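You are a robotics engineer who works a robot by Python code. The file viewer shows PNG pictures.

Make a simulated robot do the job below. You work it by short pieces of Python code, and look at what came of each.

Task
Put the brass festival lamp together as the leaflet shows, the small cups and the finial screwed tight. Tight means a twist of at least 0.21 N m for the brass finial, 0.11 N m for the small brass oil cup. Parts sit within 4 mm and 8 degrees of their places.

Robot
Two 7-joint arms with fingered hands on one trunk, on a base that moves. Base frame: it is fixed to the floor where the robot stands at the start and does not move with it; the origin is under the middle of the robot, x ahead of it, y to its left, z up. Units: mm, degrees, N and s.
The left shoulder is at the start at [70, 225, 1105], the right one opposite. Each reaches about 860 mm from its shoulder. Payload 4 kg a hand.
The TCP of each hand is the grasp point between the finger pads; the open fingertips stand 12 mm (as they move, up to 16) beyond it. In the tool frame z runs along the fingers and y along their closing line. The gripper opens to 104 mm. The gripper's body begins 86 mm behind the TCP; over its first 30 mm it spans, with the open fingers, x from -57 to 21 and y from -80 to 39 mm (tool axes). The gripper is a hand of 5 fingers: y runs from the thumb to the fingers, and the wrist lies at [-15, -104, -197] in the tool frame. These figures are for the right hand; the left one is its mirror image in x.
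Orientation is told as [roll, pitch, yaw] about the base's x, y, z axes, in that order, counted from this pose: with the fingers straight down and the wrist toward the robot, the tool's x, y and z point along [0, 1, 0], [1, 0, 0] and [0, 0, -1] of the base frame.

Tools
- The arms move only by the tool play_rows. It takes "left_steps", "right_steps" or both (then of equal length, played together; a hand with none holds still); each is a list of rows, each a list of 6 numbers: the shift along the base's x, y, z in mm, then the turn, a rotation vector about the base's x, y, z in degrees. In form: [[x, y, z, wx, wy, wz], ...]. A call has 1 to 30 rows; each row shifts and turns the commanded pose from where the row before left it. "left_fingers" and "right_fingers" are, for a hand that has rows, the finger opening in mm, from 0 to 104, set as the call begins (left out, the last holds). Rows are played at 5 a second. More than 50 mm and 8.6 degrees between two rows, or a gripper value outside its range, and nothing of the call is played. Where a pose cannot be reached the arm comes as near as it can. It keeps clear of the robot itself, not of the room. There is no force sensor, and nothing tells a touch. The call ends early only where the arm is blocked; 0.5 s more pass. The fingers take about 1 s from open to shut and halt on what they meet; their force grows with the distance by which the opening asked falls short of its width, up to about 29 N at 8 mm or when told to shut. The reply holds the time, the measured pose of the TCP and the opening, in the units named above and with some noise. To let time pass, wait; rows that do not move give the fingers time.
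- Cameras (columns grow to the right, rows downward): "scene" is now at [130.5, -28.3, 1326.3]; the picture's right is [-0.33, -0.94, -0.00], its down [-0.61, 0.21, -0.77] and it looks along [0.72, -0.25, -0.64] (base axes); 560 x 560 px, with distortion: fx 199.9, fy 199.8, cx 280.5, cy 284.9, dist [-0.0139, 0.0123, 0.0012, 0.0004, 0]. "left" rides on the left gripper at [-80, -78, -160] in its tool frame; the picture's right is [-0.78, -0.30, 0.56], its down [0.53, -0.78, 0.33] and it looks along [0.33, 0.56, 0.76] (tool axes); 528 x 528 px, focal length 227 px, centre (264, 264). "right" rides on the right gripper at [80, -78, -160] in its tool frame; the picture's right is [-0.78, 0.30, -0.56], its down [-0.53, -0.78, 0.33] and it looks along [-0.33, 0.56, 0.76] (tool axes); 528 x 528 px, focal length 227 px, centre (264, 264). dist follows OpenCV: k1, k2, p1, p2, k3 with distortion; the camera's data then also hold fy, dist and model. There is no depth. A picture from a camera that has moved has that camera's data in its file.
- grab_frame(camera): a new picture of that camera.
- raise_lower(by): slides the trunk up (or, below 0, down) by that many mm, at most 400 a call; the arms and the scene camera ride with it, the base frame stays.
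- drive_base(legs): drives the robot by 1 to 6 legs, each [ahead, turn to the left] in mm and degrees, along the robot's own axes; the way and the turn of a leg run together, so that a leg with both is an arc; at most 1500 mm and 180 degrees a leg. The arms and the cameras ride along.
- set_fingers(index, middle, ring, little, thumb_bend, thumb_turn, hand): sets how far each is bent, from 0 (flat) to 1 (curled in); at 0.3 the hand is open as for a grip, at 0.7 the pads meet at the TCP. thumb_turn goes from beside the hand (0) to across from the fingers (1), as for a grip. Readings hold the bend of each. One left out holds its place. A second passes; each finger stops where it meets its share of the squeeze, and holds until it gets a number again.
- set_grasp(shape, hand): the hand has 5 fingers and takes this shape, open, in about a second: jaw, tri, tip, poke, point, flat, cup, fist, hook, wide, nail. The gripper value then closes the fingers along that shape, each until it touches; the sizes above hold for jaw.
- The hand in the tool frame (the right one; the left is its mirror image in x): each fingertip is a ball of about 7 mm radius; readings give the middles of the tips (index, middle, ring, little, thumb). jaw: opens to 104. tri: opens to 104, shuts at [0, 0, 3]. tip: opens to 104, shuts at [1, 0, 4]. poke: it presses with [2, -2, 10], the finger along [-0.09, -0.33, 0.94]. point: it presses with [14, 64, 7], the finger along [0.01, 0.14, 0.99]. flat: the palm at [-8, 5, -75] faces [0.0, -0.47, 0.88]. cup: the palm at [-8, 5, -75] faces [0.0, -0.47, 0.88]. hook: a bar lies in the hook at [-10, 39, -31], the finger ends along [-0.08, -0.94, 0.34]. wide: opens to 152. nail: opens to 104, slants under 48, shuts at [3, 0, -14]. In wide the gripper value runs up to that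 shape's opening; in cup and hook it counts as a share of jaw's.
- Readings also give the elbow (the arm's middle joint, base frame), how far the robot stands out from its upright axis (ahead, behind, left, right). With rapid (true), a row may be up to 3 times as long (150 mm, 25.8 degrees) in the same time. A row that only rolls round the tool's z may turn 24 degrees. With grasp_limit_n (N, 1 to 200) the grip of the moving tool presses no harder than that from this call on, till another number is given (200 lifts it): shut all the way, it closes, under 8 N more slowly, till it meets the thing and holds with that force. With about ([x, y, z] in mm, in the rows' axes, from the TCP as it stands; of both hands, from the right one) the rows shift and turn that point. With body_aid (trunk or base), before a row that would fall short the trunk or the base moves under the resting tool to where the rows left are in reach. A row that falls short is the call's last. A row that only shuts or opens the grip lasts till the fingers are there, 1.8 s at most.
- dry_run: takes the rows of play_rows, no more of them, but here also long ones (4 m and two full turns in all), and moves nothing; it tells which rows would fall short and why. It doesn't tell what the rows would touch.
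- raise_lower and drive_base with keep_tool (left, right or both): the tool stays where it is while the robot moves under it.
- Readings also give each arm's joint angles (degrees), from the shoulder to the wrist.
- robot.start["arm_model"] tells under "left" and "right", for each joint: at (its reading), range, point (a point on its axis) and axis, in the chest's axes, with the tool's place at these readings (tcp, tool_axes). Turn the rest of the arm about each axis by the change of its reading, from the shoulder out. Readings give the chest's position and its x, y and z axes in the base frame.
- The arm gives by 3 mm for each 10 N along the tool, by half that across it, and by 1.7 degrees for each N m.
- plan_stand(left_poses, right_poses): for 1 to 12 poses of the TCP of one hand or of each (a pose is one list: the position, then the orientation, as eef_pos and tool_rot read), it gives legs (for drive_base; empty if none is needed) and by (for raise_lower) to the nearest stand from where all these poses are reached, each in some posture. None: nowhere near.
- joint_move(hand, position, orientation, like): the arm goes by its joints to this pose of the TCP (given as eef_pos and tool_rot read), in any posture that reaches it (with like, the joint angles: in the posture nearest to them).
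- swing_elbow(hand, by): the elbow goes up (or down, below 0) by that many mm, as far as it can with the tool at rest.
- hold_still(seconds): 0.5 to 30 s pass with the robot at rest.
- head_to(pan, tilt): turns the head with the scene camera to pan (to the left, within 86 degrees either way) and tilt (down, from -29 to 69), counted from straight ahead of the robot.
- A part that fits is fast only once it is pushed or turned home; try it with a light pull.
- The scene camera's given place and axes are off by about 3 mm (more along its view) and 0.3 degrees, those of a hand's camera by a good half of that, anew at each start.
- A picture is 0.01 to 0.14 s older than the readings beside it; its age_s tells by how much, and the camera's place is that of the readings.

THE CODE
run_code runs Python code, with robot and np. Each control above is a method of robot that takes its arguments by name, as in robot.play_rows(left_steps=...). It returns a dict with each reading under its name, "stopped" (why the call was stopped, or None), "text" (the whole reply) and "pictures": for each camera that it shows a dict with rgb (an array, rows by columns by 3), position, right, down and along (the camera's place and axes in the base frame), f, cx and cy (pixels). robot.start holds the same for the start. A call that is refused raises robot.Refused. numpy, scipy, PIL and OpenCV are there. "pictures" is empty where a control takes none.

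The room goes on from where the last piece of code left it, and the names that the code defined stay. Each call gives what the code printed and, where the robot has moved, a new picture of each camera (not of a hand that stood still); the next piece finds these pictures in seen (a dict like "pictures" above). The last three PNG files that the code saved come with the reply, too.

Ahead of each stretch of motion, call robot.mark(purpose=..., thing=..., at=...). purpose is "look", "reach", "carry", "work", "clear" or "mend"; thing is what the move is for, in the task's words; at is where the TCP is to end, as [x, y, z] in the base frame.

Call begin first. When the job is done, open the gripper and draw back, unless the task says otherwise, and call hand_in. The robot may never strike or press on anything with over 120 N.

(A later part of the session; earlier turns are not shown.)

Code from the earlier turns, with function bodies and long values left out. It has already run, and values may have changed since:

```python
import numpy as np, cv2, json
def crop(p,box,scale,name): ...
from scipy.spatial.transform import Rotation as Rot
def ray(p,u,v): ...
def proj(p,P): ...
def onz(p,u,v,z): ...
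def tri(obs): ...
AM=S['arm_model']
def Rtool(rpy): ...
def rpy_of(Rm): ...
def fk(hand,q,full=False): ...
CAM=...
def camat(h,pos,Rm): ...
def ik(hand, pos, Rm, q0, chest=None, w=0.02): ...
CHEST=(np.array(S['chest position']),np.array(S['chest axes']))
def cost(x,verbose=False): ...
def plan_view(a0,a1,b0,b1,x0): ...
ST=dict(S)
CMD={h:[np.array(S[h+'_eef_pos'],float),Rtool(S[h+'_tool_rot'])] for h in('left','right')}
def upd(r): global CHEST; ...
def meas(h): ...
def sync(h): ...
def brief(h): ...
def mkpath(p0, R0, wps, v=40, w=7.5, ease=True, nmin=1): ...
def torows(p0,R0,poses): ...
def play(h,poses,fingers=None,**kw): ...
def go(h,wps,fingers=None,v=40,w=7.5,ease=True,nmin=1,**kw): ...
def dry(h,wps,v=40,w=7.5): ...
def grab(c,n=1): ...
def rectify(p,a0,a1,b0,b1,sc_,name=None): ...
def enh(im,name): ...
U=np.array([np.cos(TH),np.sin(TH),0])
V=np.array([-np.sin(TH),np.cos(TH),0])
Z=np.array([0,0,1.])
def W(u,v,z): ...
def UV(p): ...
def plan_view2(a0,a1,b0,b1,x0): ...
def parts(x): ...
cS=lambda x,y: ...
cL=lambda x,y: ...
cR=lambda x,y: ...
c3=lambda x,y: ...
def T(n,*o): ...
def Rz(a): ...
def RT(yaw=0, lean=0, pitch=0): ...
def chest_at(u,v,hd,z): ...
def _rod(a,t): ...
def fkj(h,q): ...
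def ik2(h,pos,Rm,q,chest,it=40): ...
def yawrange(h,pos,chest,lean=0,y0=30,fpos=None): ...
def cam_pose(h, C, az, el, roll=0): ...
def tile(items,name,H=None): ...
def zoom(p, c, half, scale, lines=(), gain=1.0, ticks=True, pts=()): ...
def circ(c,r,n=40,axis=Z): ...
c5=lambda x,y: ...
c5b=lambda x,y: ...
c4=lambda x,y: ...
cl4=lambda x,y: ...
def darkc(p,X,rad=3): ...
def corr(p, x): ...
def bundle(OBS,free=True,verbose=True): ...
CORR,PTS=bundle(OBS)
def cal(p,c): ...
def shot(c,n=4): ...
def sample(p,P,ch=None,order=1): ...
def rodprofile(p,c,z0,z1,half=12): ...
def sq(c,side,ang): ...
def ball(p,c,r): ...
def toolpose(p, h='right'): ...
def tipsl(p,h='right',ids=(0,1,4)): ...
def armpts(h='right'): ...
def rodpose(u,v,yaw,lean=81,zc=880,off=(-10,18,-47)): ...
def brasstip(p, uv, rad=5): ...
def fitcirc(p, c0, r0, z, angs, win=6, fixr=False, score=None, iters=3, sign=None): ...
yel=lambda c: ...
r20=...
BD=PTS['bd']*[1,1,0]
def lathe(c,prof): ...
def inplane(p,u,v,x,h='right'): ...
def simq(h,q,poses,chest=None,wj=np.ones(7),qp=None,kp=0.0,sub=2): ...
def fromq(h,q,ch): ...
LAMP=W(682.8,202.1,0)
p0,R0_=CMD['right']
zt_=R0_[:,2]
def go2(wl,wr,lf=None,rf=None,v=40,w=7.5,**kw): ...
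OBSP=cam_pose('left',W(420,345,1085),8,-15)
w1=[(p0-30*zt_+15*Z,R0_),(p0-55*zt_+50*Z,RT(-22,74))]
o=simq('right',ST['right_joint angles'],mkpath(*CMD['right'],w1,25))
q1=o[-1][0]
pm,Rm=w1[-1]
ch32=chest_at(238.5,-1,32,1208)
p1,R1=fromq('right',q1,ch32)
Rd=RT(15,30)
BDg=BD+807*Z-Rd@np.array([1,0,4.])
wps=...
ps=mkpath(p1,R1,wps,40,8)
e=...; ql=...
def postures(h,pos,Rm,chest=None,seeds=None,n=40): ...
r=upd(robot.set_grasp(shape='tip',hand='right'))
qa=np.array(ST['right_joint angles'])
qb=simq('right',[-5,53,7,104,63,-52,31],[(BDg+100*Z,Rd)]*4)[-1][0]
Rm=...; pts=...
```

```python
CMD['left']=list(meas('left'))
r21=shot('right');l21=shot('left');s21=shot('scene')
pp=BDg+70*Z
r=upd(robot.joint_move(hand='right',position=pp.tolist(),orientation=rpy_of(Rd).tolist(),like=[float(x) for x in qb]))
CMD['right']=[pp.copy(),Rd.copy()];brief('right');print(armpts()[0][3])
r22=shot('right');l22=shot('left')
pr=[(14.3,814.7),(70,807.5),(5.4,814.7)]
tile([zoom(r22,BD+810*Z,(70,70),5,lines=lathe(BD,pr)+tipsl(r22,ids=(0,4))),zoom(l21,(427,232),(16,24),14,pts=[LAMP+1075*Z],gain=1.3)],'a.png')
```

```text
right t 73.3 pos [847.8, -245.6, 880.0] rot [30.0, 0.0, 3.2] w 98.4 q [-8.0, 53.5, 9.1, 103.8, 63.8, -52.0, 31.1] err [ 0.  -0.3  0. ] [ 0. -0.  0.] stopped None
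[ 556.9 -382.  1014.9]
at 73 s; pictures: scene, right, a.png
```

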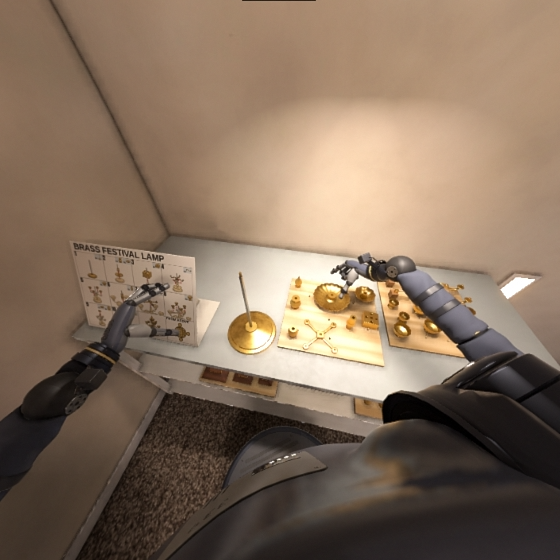

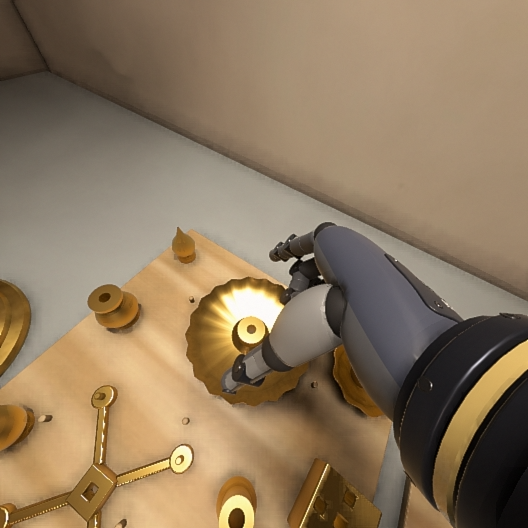

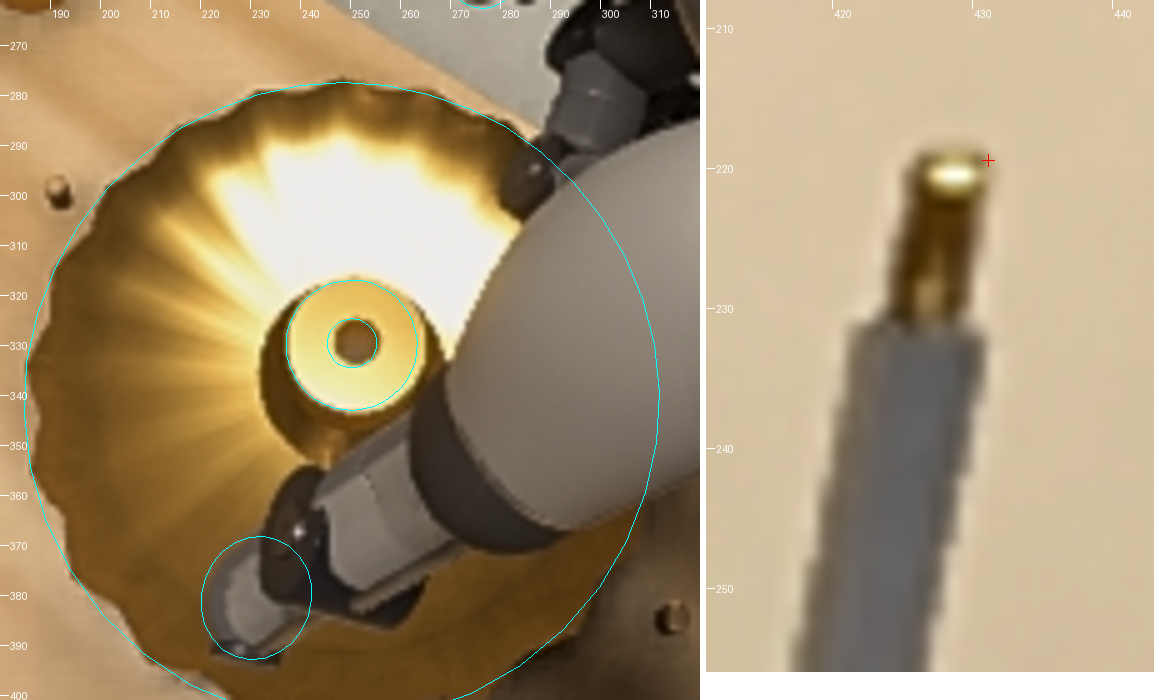

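```python
def tp(p,h='right'):
    # best guess of the tool pose at the last picture: mean of reading and camera data
    a,Ra=toolpose(p,h);b,Rb=meas(h);return (a+b)/2,(Rot.from_rotvec(0.5*Rot.from_matrix(Rb@Ra.T).as_rotvec()).as_matrix()@Ra)
u,v=darkc(r22,BD+814.7*Z,6);X=onz(r22,u,v,814.7);print(u,v,UV(X),toolpose(r22)[0]-meas('right')[0])
BD=(X+(meas('right')[0]-toolpose(r22)[0])/2)*[1,1,0]
BDg=BD+807*Z-Rd@np.array([0,0,3.5])
r=go('right',[(BDg+25*Z,Rd,22),(BDg,Rd,12)],fingers=46)
r23=shot('right');print(ST['right_fingertips'])
tile([zoom(r23,BD+810*Z,(45,45),7,lines=lathe(BD,pr)+tipsl(r23,ids=(0,4)))],'a.png')
def intool(p,u,v,z,h='right'):
    pm,Rm=toolpose(p,h);return Rm.T@(onz(p,u,v,z+0)-pm)
u,v=darkc(r23,BD+814.7*Z,7);print(u,v,intool(r23,u,v,814.7),Rd.T@(BD+814.7*Z-BDg))
```

```text
251.44939314845794 329.14448485651604 [880.3 -64.7 814.7] [ 0.8 -1.1  0.5]
right t 74.9 pos [847.6, -243.9, 809.4] rot [30.0, -0.1, 3.2] w 45.3 q [-7.2, 48.2, 3.7, 95.8, 62.6, -44.9, 23.7] err [-0.6  0.6 -0.6] [ 0.  -0.1  0. ] stopped None
[[-0.1, 30.1, 3.8], [-7.6, -2.8, -46.7], [-25.3, -7.5, -55.9], [-36.1, -8.4, -62.1], [0.6, -30.3, 2.7]]
256.53712629827277 303.0567322209097 [ 4.8 -0.8 -3.5] [ 3.9  0.  -3.2]
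at 75 s; pictures: scene, right, a.png
```

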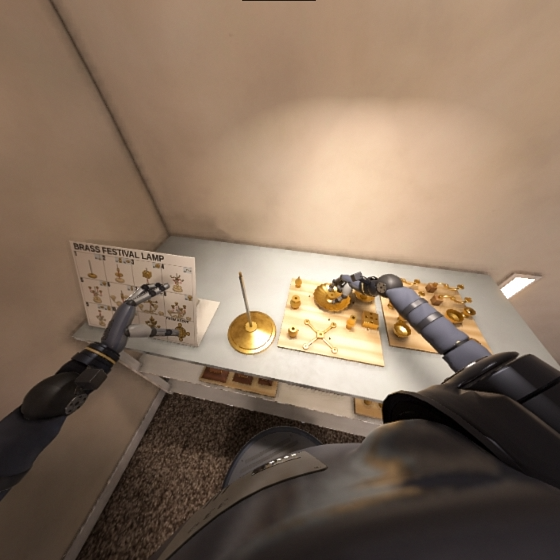

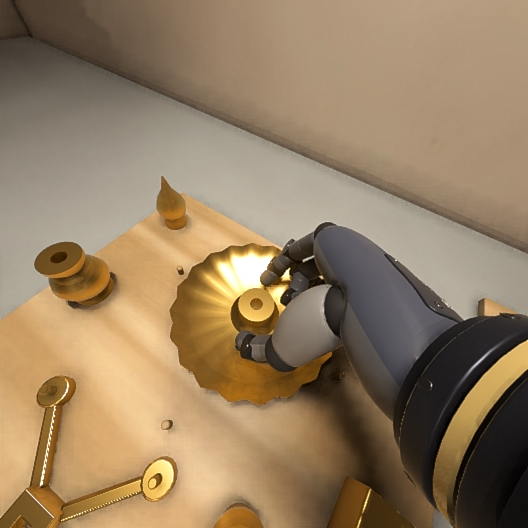

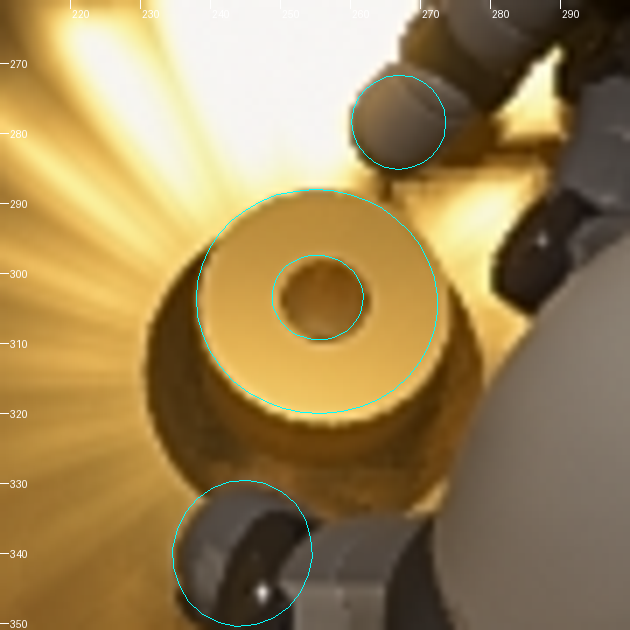

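```python
r=play('right',[tuple(CMD['right'])],fingers=0,grasp_limit_n=12);brief('right');print(ST['right_fingertips'])
r24=shot('right');u,v=darkc(r24,BD+814.7*Z,7);print(u,v,intool(r24,u,v,814.7))
robot.mark(purpose="carry",thing="large dish",at=(LAMP+835*Z).tolist())
r=go('right',[(BDg+25*Z,Rd,14),(BDg+130*Z,RT(22,30),35)])
r25=shot('right');l25=shot('left');print(ST['right_fingertips'])
tile([zoom(r24,(255,322),(90,85),3.3),zoom(r25,(255,322),(90,85),3.3)],'a.png')
```

```text
right t 76.6 pos [847.5, -243.9, 809.2] rot [30.0, -0.1, 3.2] w 26.8 q [-7.2, 48.2, 3.7, 95.9, 62.6, -44.9, 23.7] err [-0.7  0.6 -0.8] [ 0.  -0.1  0. ] stopped None
[[-0.6, 18.7, 3.5], [-7.8, -2.4, -52.1], [-24.5, -7.8, -60.3], [-35.9, -8.1, -66.2], [0.0, -20.3, 2.6]]
257.64888987256245 301.53694289774717 [ 4.6  0.7 -3.9]
right t 78.3 pos [847.9, -244.7, 939.2] rot [30.2, 0.2, 10.3] w 26.5 q [-3.9, 59.8, 10.9, 104.3, 75.3, -58.2, 25.6] err [-0.3 -0.2 -0.8] [0.2 0.2 0.1] stopped None
[[-0.6, 18.7, 3.5], [-8.0, -2.2, -59.3], [-25.2, -3.8, -66.1], [-36.5, -6.2, -69.9], [0.0, -20.3, 2.6]]
at 78 s; pictures: scene, right, a.png
```

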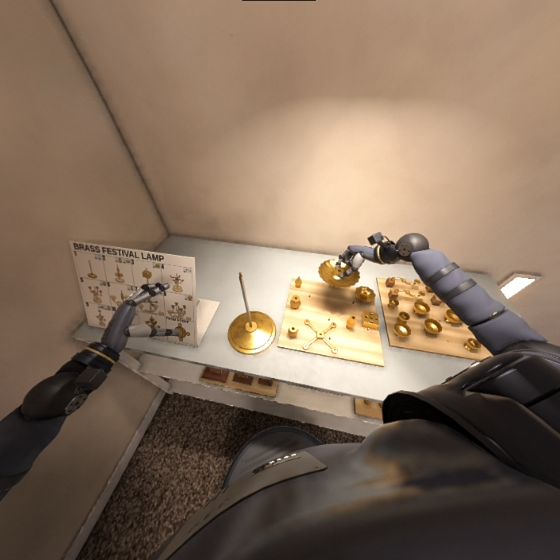

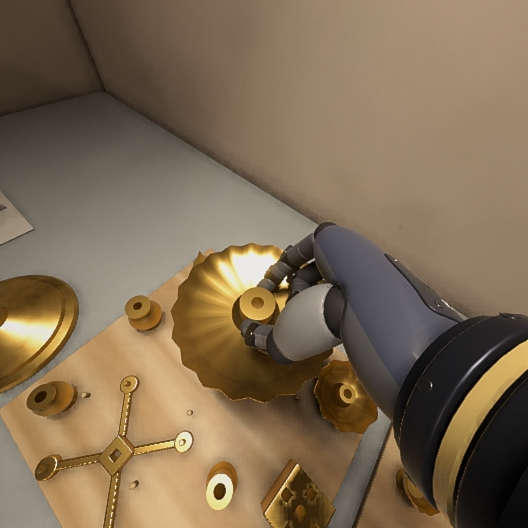

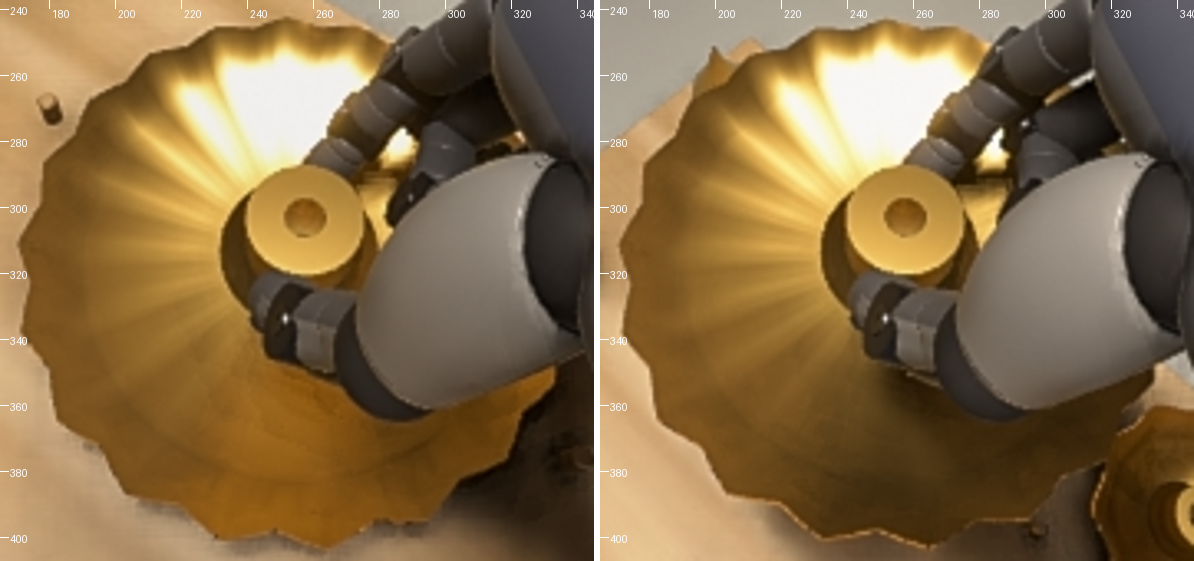

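```python
def rodedges(p,c,z0,z1,half=9):
    d=(c-p['position'])*[1,1,0];d/=np.linalg.norm(d);e=np.cross(d,Z)
    s=np.arange(-half,half+.01,0.1);zs=np.linspace(z0,z1,80)
    Pp=np.array([c[0],c[1],0])+s[None,:,None]*e+zs[:,None,None]*Z
    pr=sample(p,Pp).mean(0);g=np.linalg.norm(np.gradient(pr,axis=0),axis=1)
    from scipy.ndimage import gaussian_filter1d
    g=gaussian_filter1d(g,2);pk=[i for i in range(1,len(g)-1) if g[i]>g[i-1] and g[i]>=g[i+1] and g[i]>0.12*g.max()]
    return [(round(s[i],1),round(g[i],2)) for i in pk],np.degrees(np.arctan2(*UV(-d)[1::-1])).round(1)
for nm,p_,z0,z1 in(('r20',r20,990,1040),('r20',r20,930,960),('r21',r21,880,910),('r21',r21,940,965),('l21',l21,1010,1055),('l21',l21,900,950),('l22',l22,1010,1055),('l25',l25,1010,1055)):
    print(nm,rodedges(p_,LAMP,z0,z1))
print(T('base',(r21,209.5,497),(l21,395,409)))
tile([zoom(r21,(200,495),(40,30),8,pts=[LAMP+815*Z]),zoom(l21,(395,405),(25,30),8,pts=[LAMP+815*Z])],'a.png')
```

```text
r20 ([(np.float64(-4.9), np.float64(13.34)), (np.float64(1.1), np.float64(13.2))], np.float64(-160.0))
r20 ([(np.float64(-4.9), np.float64(12.03)), (np.float64(1.1), np.float64(12.95)), (np.float64(3.9), np.float64(1.82))], np.float64(-160.0))
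r21 ([(np.float64(-3.7), np.float64(9.47)), (np.float64(-1.5), np.float64(3.4)), (np.float64(5.0), np.float64(6.08))], np.float64(-116.6))
r21 ([(np.float64(-3.7), np.float64(6.84)), (np.float64(-1.6), np.float64(9.57)), (np.float64(5.0), np.float64(2.76))], np.float64(-116.6))
l21 ([(np.float64(-6.5), np.float64(9.11)), (np.float64(2.2), np.float64(9.83))], np.float64(152.1))
l21 ([(np.float64(-6.2), np.float64(6.15)), (np.float64(-4.0), np.float64(4.68)), (np.float64(2.4), np.float64(6.88)), (np.float64(7.3), np.float64(1.33)), (np.float64(8.3), np.float64(1.64))], np.float64(152.1))
l22 ([(np.float64(-6.5), np.float64(8.96)), (np.float64(2.2), np.float64(9.59))], np.float64(152.1))
l25 ([(np.float64(-6.4), np.float64(8.96)), (np.float64(2.2), np.float64(9.69))], np.float64(152.1))
base [684.7 201.2 821.2] [[-0.3, -0.4], [0.2, 0.4]]
[711.4  56.9 821.2]
at 78 s; pictures: a.png
```

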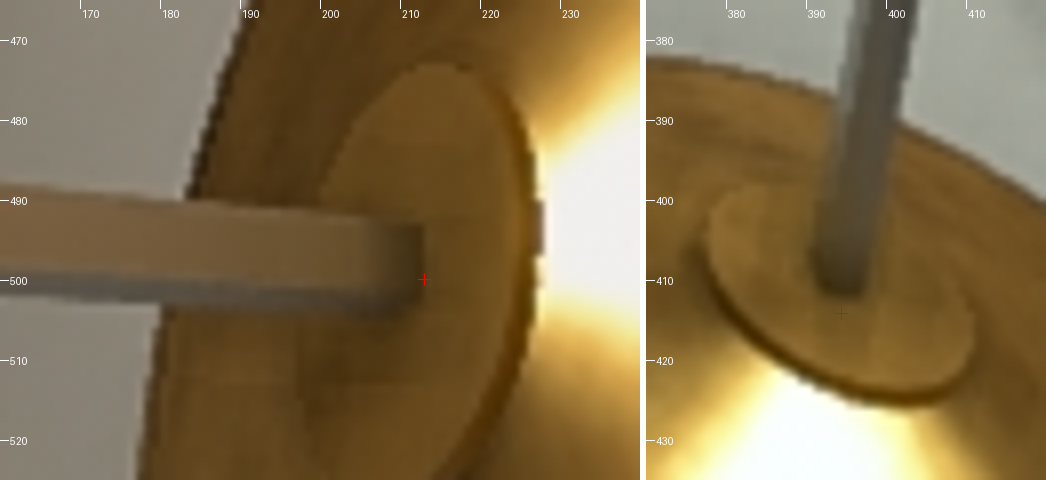

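```python
LAMP=W(684.3,203.4,0);PHI=-8.2
def held(pt_tool,target,Rm): return (np.array(target)-Rm@np.array(pt_tool),Rm)
hp=np.array([4.6,0.5,-3.9])   # boss top centre in the tool frame
Rl=RT(60,30)
wps=[held(hp,W(790,70,1095),RT(45,30)),held(hp,W(735,145,1116),RT(55,30)),held(hp,LAMP+1108*Z,Rl)+(25,)]
dry('right',wps+[held(hp,LAMP+845*Z,Rl)])
r=go('right',wps);print(armpts()[0][3])
r26=shot('right');l26=shot('left');s26=shot('scene')
pm,Rm=tp(r26);top=pm+Rm@hp;print(UV(top),toolpose(r26)[0]-meas('right')[0])
def dishl(top): return [circ(top,15),circ(top-7.2*Z,70),circ(top-24*Z,21)]
rodl=[np.array([LAMP+1040*Z,LAMP+1130*Z])]
tile([zoom(l26,LAMP+1085*Z,(85,55),7,lines=dishl(top)+rodl)],'a.png')
```

```text
every row is in reach
right fingertips at the last pose, as now bent (base frame): [[724.0, 73.0, 837.0], [739.0, 32.0, 886.0], [751.0, 18.0, 884.0], [759.0, 8.0, 881.0], [698.0, 44.0, 837.0]]
right t 81.1 pos [713.3, 58.8, 1102.1] rot [30.2, -0.2, 48.0] w 26.5 q [54.6, 35.4, -32.1, 114.7, 75.3, -85.1, 41.7] err [ 0.7  1.4 -0.2] [ 0.3  0.  -0.2] stopped None
[ 714.4 -180.3 1063.8]
[ 685.2  205.  1107.6] [ 1.   0.1 -0.4]
at 81 s; pictures: scene, right, a.png
```

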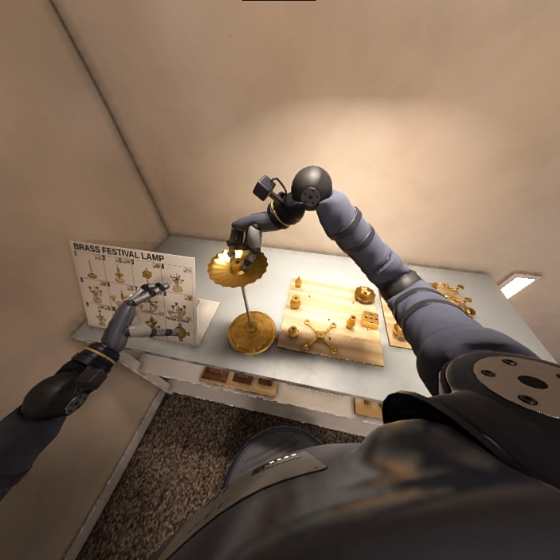

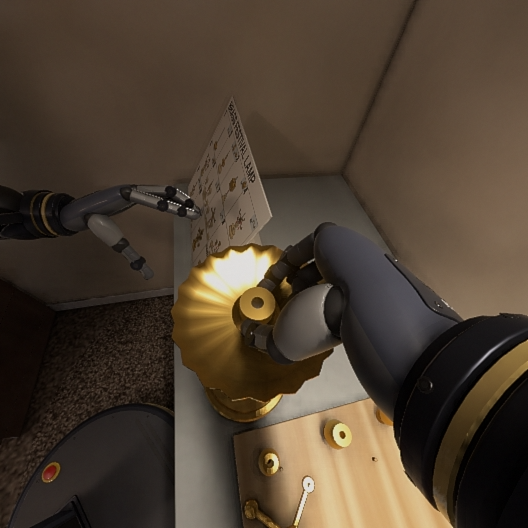

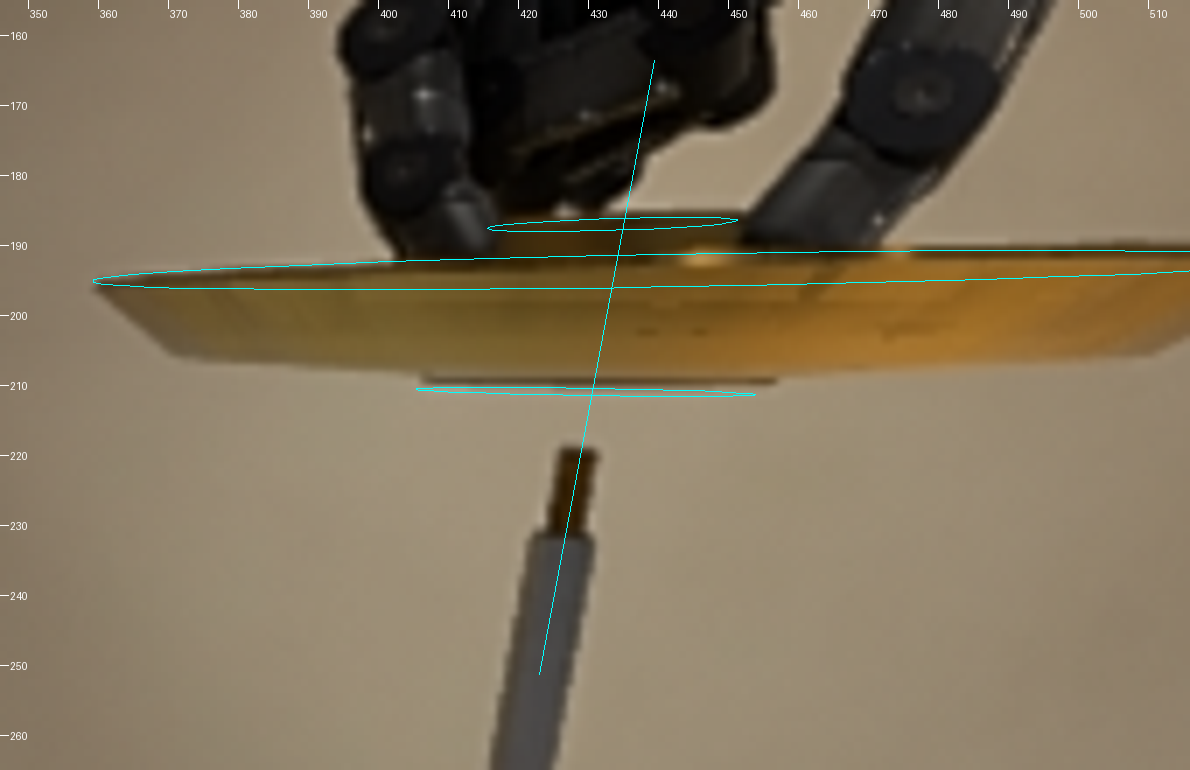

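```python
robot.mark(purpose="carry",thing="large dish",at=held(hp,LAMP+843*Z,Rl)[0].tolist())
p0=CMD['right'][0]
r=go('right',[(p0-28*Z,Rl)],v=6)
r27=shot('right');l27=shot('left')
pm,Rm=tp(r27);top=pm+Rm@hp;print(UV(top))
tile([zoom(l27,LAMP+1065*Z,(85,40),5,lines=dishl(top)+rodl),zoom(r27,(257,303),(25,25),8)],'a.png')
```

```text
right t 82.8 pos [713.2, 57.1, 1075.1] rot [30.2, -0.2, 48.0] w 26.5 q [50.8, 36.3, -32.7, 115.4, 73.4, -82.4, 40.1] err [ 0.6 -0.3  0.8] [ 0.3  0.  -0.2] stopped None
[ 685.3  203.  1080.5]
at 83 s; pictures: scene, right, a.png
```

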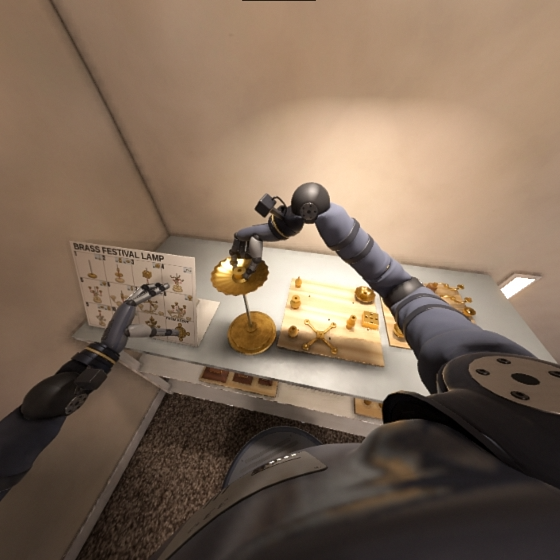

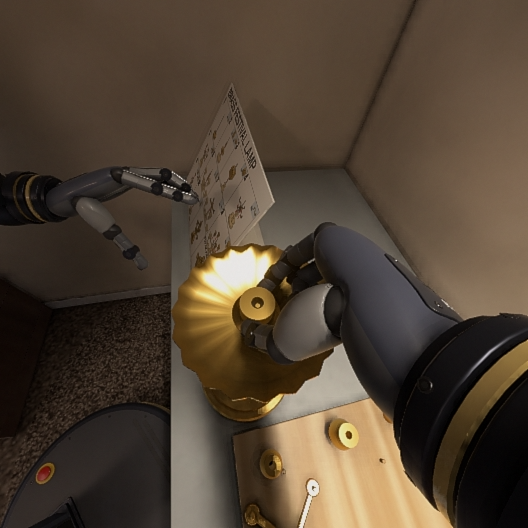

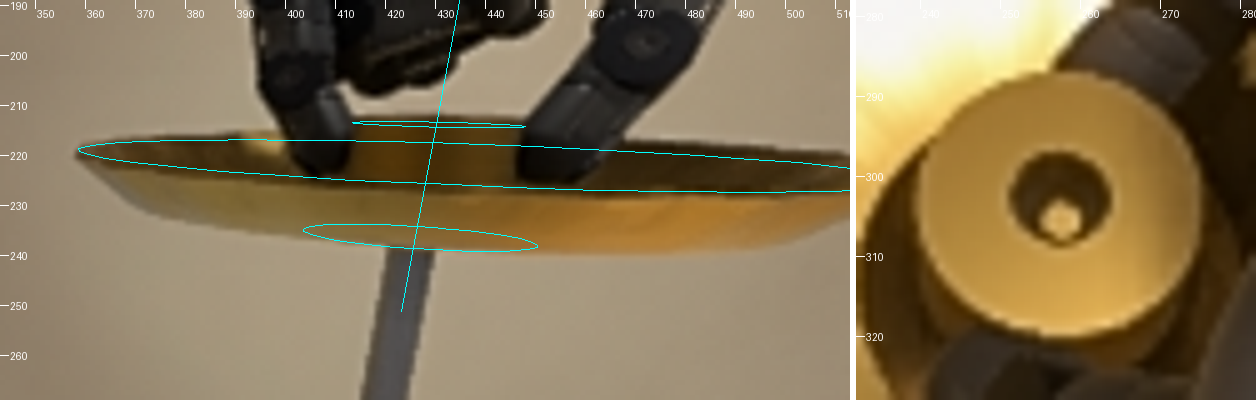

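```python
p0=CMD['right'][0];e=held(hp,LAMP+848*Z,Rl)
ps=mkpath(*CMD['right'],[e],22);o=simq('right',ST['right_joint angles'],ps);print(o[-1][0],o[-1][1][3],min(x[1][3][2] for x in o))
r=go('right',[(p0-20*Z,Rl,10),(e[0]+15*Z,Rl,24),e+(10,)]);print(armpts()[0][3])
r28=shot('right');l28=shot('left')
pm,Rm=tp(r28);top=pm+Rm@hp;print(UV(top))
tile([zoom(l28,LAMP+835*Z,(85,70),5,lines=dishl(top)),zoom(r28,(257,303),(35,35),8)],'a.png')
```

```text
[ 25.7  36.  -40.  103.8  61.2 -56.3  19.9] [ 629.8 -235.9  968.6] 968.6436456942914
right t 85.9 pos [714.1, 57.7, 842.1] rot [30.0, 0.0, 48.3] w 25.9 q [25.7, 36.0, -39.9, 103.6, 61.4, -56.2, 19.7] err [ 1.5  0.3 -0.2] [0.  0.  0.1] stopped None
[ 629.9 -235.8  968.7]
[685.2 203.9 848.1]
at 86 s; pictures: scene, right, a.png
```

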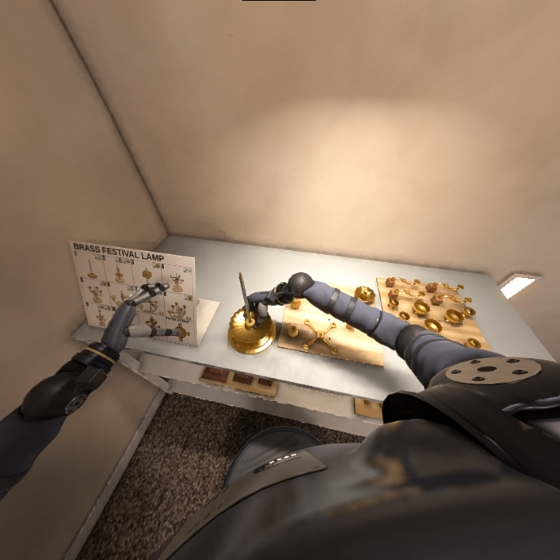

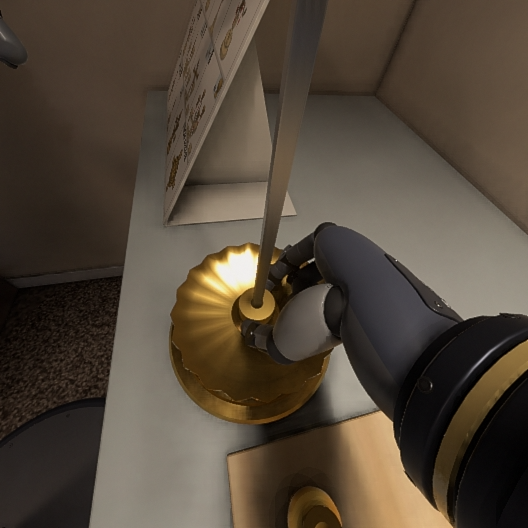

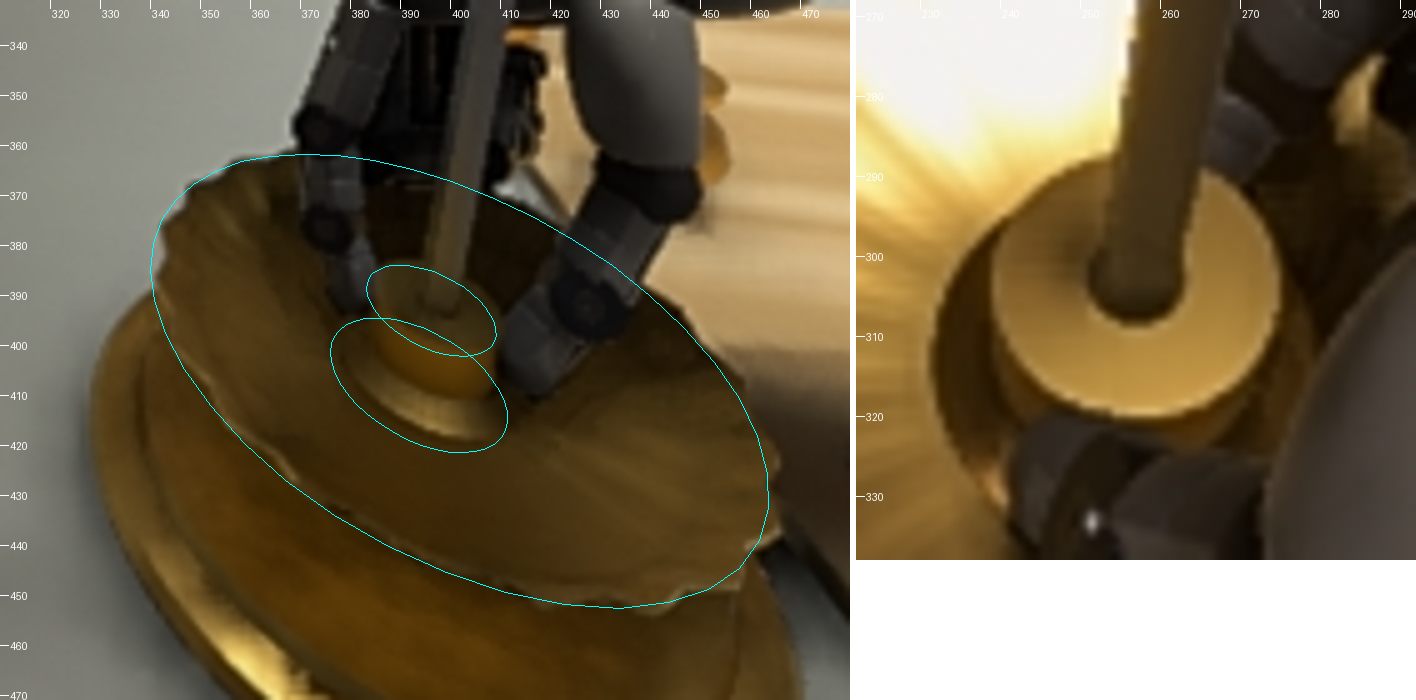

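```python
p0=CMD['right'][0]
r=go('right',[(p0-7*Z,Rl)],v=4)
l29=shot('left');r29=shot('right')
robot.mark(purpose="clear",thing="large dish",at=CMD['right'][0].tolist())
r=play('right',[tuple(CMD['right'])],fingers=50);brief('right')
l30=shot('left');r30=shot('right')
def sil(p,c,prof):
    d=(c-p['position'])*[1,1,0];d/=np.linalg.norm(d);e=np.cross(d,Z)
    return [np.array([c*[1,1,0]+z*Z+s*r_*e for r_,z in prof]) for s in(-1,1)]
BB=W(816.3,69.8,0);pbb=[(14.5,839.3),(10,832),(20,813),(14,790.5)]
tile([zoom(l29,LAMP+840*Z,(25,25),8,lines=[circ(LAMP+843*Z,15)]),zoom(l30,LAMP+840*Z,(25,25),8,lines=[circ(LAMP+843*Z,15)]),zoom(r29,(257,303),(25,25),6),zoom(r30,(257,303),(25,25),6)],'a.png')
tile([zoom(r20,BB+815*Z,(35,35),8,lines=lathe(BB,pbb)),zoom(l21,BB+815*Z,(22,25),11,lines=lathe(BB,pbb))],'b.png')
```

```text
right t 86.6 pos [713.0, 59.6, 836.0] rot [30.2, -0.3, 48.2] w 26.0 q [25.2, 35.8, -40.2, 103.0, 61.2, -55.3, 19.1] err [0.4 2.2 0.7] [ 0.4 -0.1  0. ] stopped None
right t 88.3 pos [712.4, 57.0, 833.7] rot [30.2, -0.2, 48.2] w 49.7 q [25.2, 35.8, -40.2, 103.0, 61.1, -55.4, 19.1] err [-0.2 -0.4 -1.6] [0.3 0.  0. ] stopped None
at 88 s; pictures: scene, right, a.png, b.png
```

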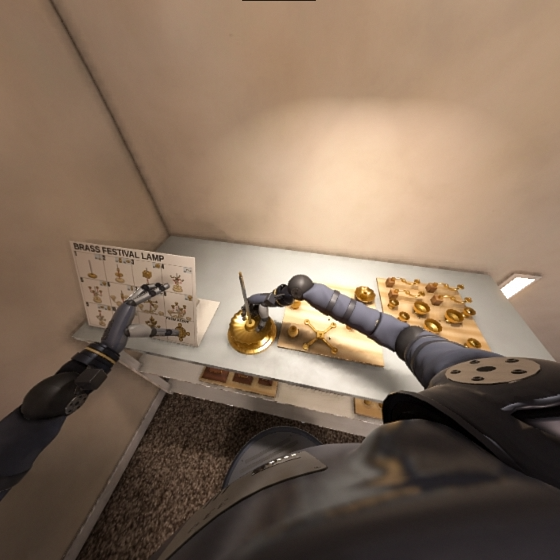

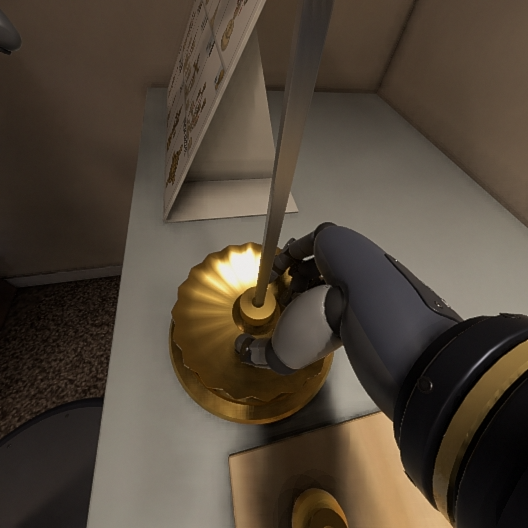

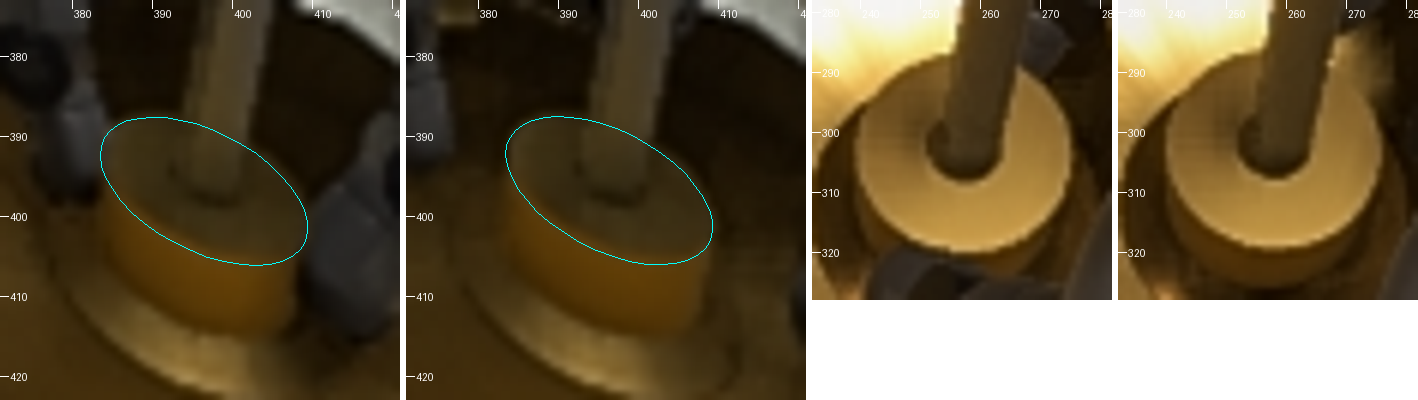

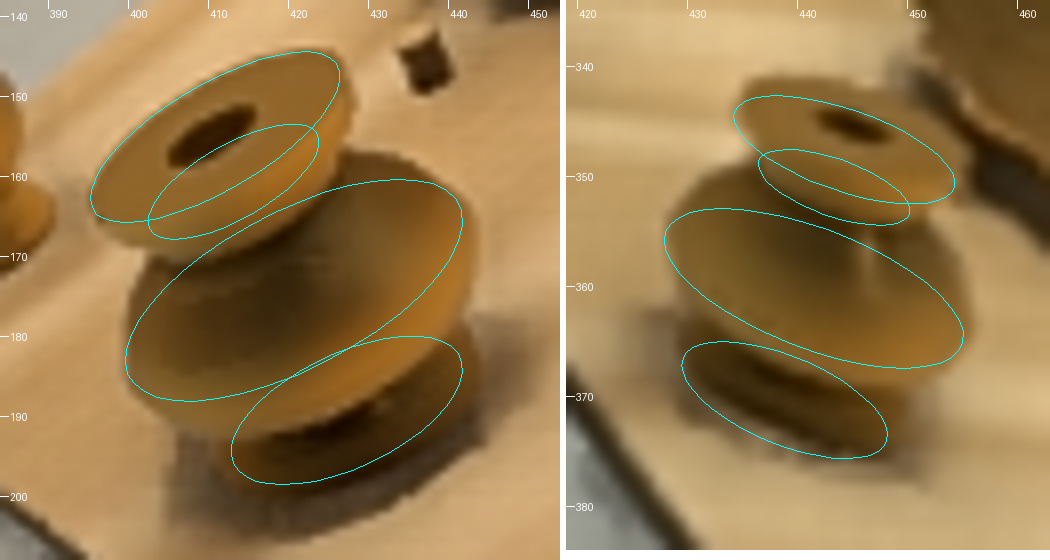

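```python
def ghost(wps,h='right',v=40,w=7.5,step=3):
    ps=mkpath(*CMD[h],wps,v,w);o=simq(h,ST[h+'_joint angles'],ps)
    rg=np.array(AM[h]['range']);Q=np.array([x[0] for x in o])
    print('rows',len(ps),'maxerr',round(max(x[2] for x in o),1),'margin',np.minimum(Q-rg[:,0],rg[:,1]-Q).min(0),'min|J6|',np.abs(Q[:,5]).min().round(),'elbow zmin',round(min(x[1][3][2] for x in o)),'end',Q[-1],o[-1][1][3])
    return ps,o
Rb=RT(35,30)
BBg=BB+831*Z-Rb@np.array([0,0,3.1])
p0=CMD['right'][0]
wps=[(p0-45*Rl[:,2],Rl,25),(W(755,115,915),RT(48,30)),(BBg+62*Z,Rb)]
ghost(wps)
robot.mark(purpose="reach",thing="tall baluster",at=BBg.tolist())
r=go('right',wps,fingers=52)
r31=shot('right')
u,v=darkc(r31,BB+839.5*Z,6);X=onz(r31,u,v,839.5);print(u,v,UV(X),toolpose(r31)[0]-meas('right')[0])
tile([zoom(r31,X,(40,40),7,lines=lathe(X,pbb))],'a.png')
```

```text
rows 8 maxerr 0.0 margin [ 82.5  59.5 107.4  32.3  95.6  55.6 139.6] min|J6| 51.0 elbow zmin 971 end [ 16.5  56.  -22.3 107.3  66.4 -51.4  32.4] [ 624.8 -340.8 1031.8]
right t 90.4 pos [813.4, -99.9, 896.3] rot [30.1, 0.1, 23.4] w 51.4 q [16.6, 56.1, -22.2, 107.3, 66.9, -51.7, 32.1] err [-0.5  0.1  0.6] [0.1 0.1 0.2] stopped None
252.9922460247451 325.67888761420716 [816.8  68.9 839.5] [ 0.3 -2.4  0. ]
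at 90 s; pictures: scene, right, a.png
```

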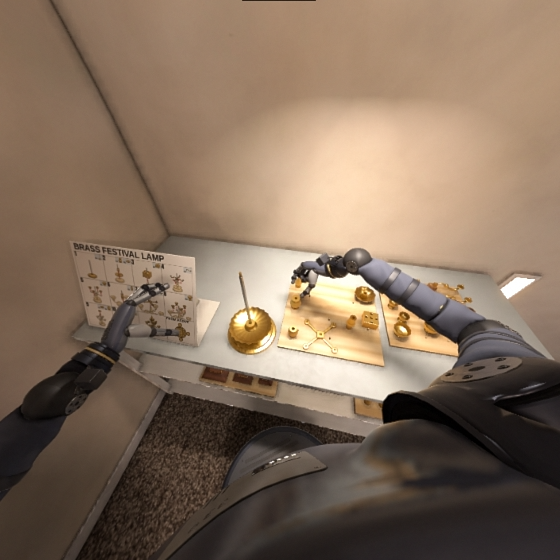

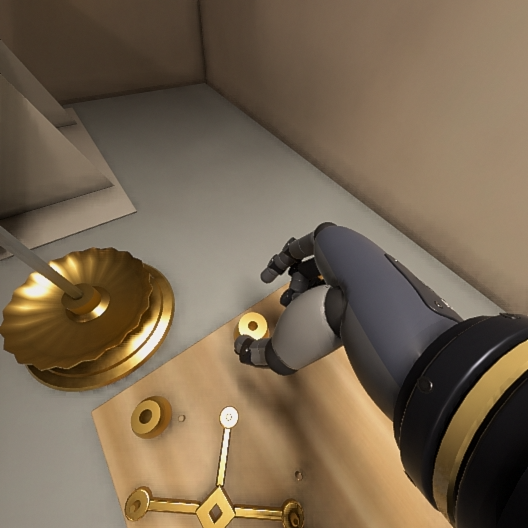

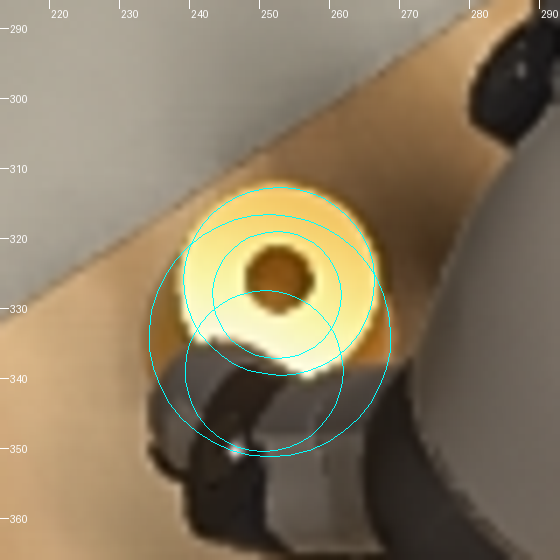

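```python
def fuse(p,h='right',wc=0.3):
    # the picture with its camera pose set from the mean of camera data, reading and command
    a,Ra=toolpose(p,h);b,Rb=meas(h);c,Rc_=CMD[h]
    pos=(a+b)/2*(1-wc)+wc*c
    rv=0.5*(1-wc)*Rot.from_matrix(Rb@Ra.T).as_rotvec()+wc*0.5*Rot.from_matrix(Rc_@Ra.T).as_rotvec()
    Rm=Rot.from_rotvec(rv).as_matrix()@Rot.from_matrix(Ra).as_matrix()
    q=dict(p['raw']);k=CAM[h];q['position']=pos+Rm@k['p'];q['right'],q['down'],q['along']=Rm@k['r'],Rm@k['d'],Rm@k['a']
    o=corr(q,CORR[h]);o['raw']=q;o['cam']=h;o['tool']=(pos,Rm);return o
def fs(h='right',n=4,wc=0.3): return fuse(shot(h,n),h,wc)
f=fuse(r31);X=onz(f,u,v,839.5);print(UV(X));BB=X*[1,1,0]
BBg=BB+831*Z-Rb@np.array([0,0,3.1])
r=go('right',[(BBg+20*Z,Rb,22),(BBg,Rb,12)])
r32=fs();u,v=darkc(r32,BB+839.5*Z,7);print(u,v,intool(r32,u,v,839.5))
r=play('right',[tuple(CMD['right'])],fingers=0,grasp_limit_n=10);brief('right');print(ST['right_fingertips'])
r33=fs();u,v=darkc(r33,BB+839.5*Z,7);hp=intool(r33,u,v,839.5);print(u,v,hp)
tile([zoom(r32,(257,305),(40,40),6),zoom(r33,(257,305),(40,40),6,lines=lathe(r33['tool'][0]+r33['tool'][1]@hp,pbb))],'a.png')
```

```text
[816.4  70.4 839.5]
right t 91.8 pos [813.5, -99.7, 833.5] rot [30.0, 0.1, 23.5] w 51.4 q [13.4, 51.9, -25.0, 100.7, 64.9, -45.4, 26.2] err [-0.7 -0.3 -0.2] [-0.   0.1  0.3] stopped None
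258.83789942776116 302.219666278422 [ 3.8  0.2 -5. ]
right t 93.9 pos [814.0, -99.4, 833.9] rot [29.9, -0.1, 23.5] w 20.3 q [13.4, 51.8, -25.0, 100.7, 64.8, -45.2, 26.2] err [-0.2  0.   0.2] [-0.1 -0.1  0.3] stopped None
[[0.1, 15.0, 4.0], [-8.4, -5.2, -51.7], [-25.3, -7.5, -58.9], [-35.3, -8.2, -66.2], [0.0, -17.9, 1.7]]
259.4005453177886 302.5262253980193 [ 3.2  0.3 -4.9]
at 94 s; pictures: scene, right, a.png
```

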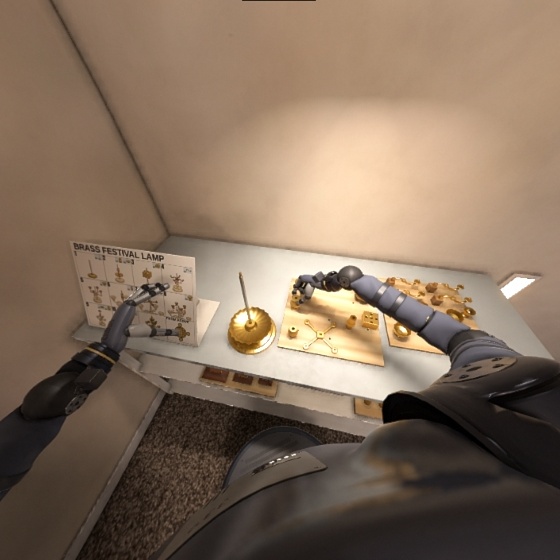

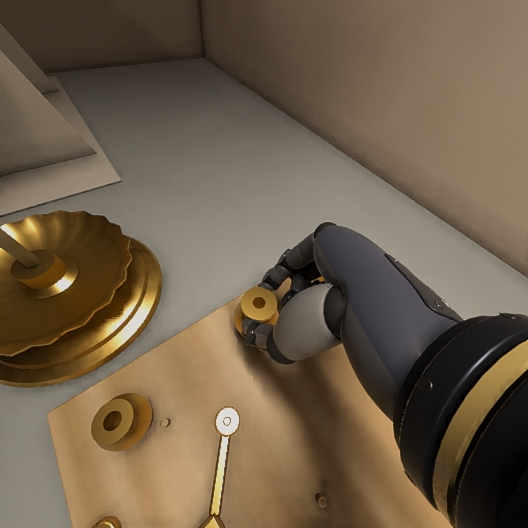

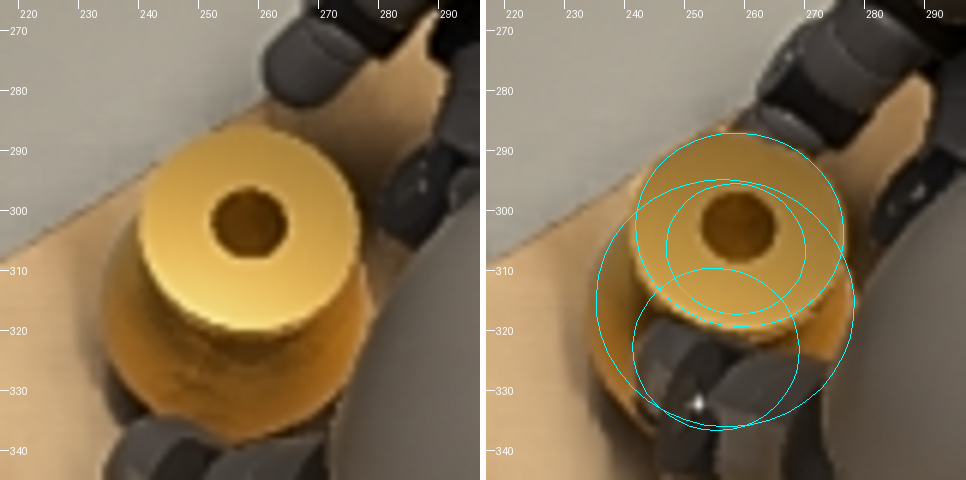

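```python
robot.mark(purpose="carry",thing="tall baluster",at=held(hp,LAMP+893*Z,Rl)[0].tolist())
wps=[(BBg+30*Z,Rb,20),held(hp,W(760,125,1090),RT(50,30)),held(hp,W(705,183,1138),RT(58,30)),held(hp,LAMP+1133*Z,Rl)+(20,)]
ghost(wps);r=go('right',wps)
r34=fs();l34=shot('left')
def azoff(p,c,z0,z1,half):
    ed,az=rodedges(p,c,z0,z1,half);D=np.linalg.norm((c-p['position'])[:2]);return [(float(s),float(g)) for s,g in ed]
print('rod',azoff(l34,LAMP,1066,1074,6),azoff(l34,LAMP,1020,1055,9));print('part',azoff(l34,LAMP,1085.5,1087.5,22),azoff(l34,LAMP,1105,1110,26))
top=r34['tool'][0]+r34['tool'][1]@hp;print(UV(top),darkc(r34,top,7))
tile([zoom(l34,LAMP+1095*Z,(40,50),7,lines=[circ(top,15),circ(top-49*Z,15)]+rodl),zoom(r34,(257,305),(40,40),6,lines=[circ(top,15),circ(top-25*Z,21)])],'a.png')
```

```text
rows 13 maxerr 0.0 margin [ 79.5  59.1 113.1  29.6  83.9  29.  128.1] min|J6| 46.0 elbow zmin 1012 end [ 59.7  36.1 -33.9 113.9  78.3 -85.7  43.9] [ 724.6 -177.2 1086.2]
right t 97.6 pos [713.4, 57.7, 1127.4] rot [30.2, -0.2, 47.9] w 17.7 q [59.7, 36.4, -33.7, 113.8, 78.5, -85.6, 43.8] err [ 1.9 -1.1  0.3] [ 0.3  0.  -0.3] stopped None
rod [(-2.9, 12.26), (2.2, 12.94)] [(-4.6, 9.44), (4.1, 9.83)]
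part [(-11.1, 10.86), (-9.2, 1.96), (-3.0, 1.82), (-0.5, 1.82), (2.1, 1.94), (6.3, 1.93)] [(-17.3, 9.86), (22.9, 10.59)]
[ 685.6  203.  1133.3] (np.float64(258.3145599182738), np.float64(302.4394224523238))
at 98 s; pictures: scene, right, a.png
```

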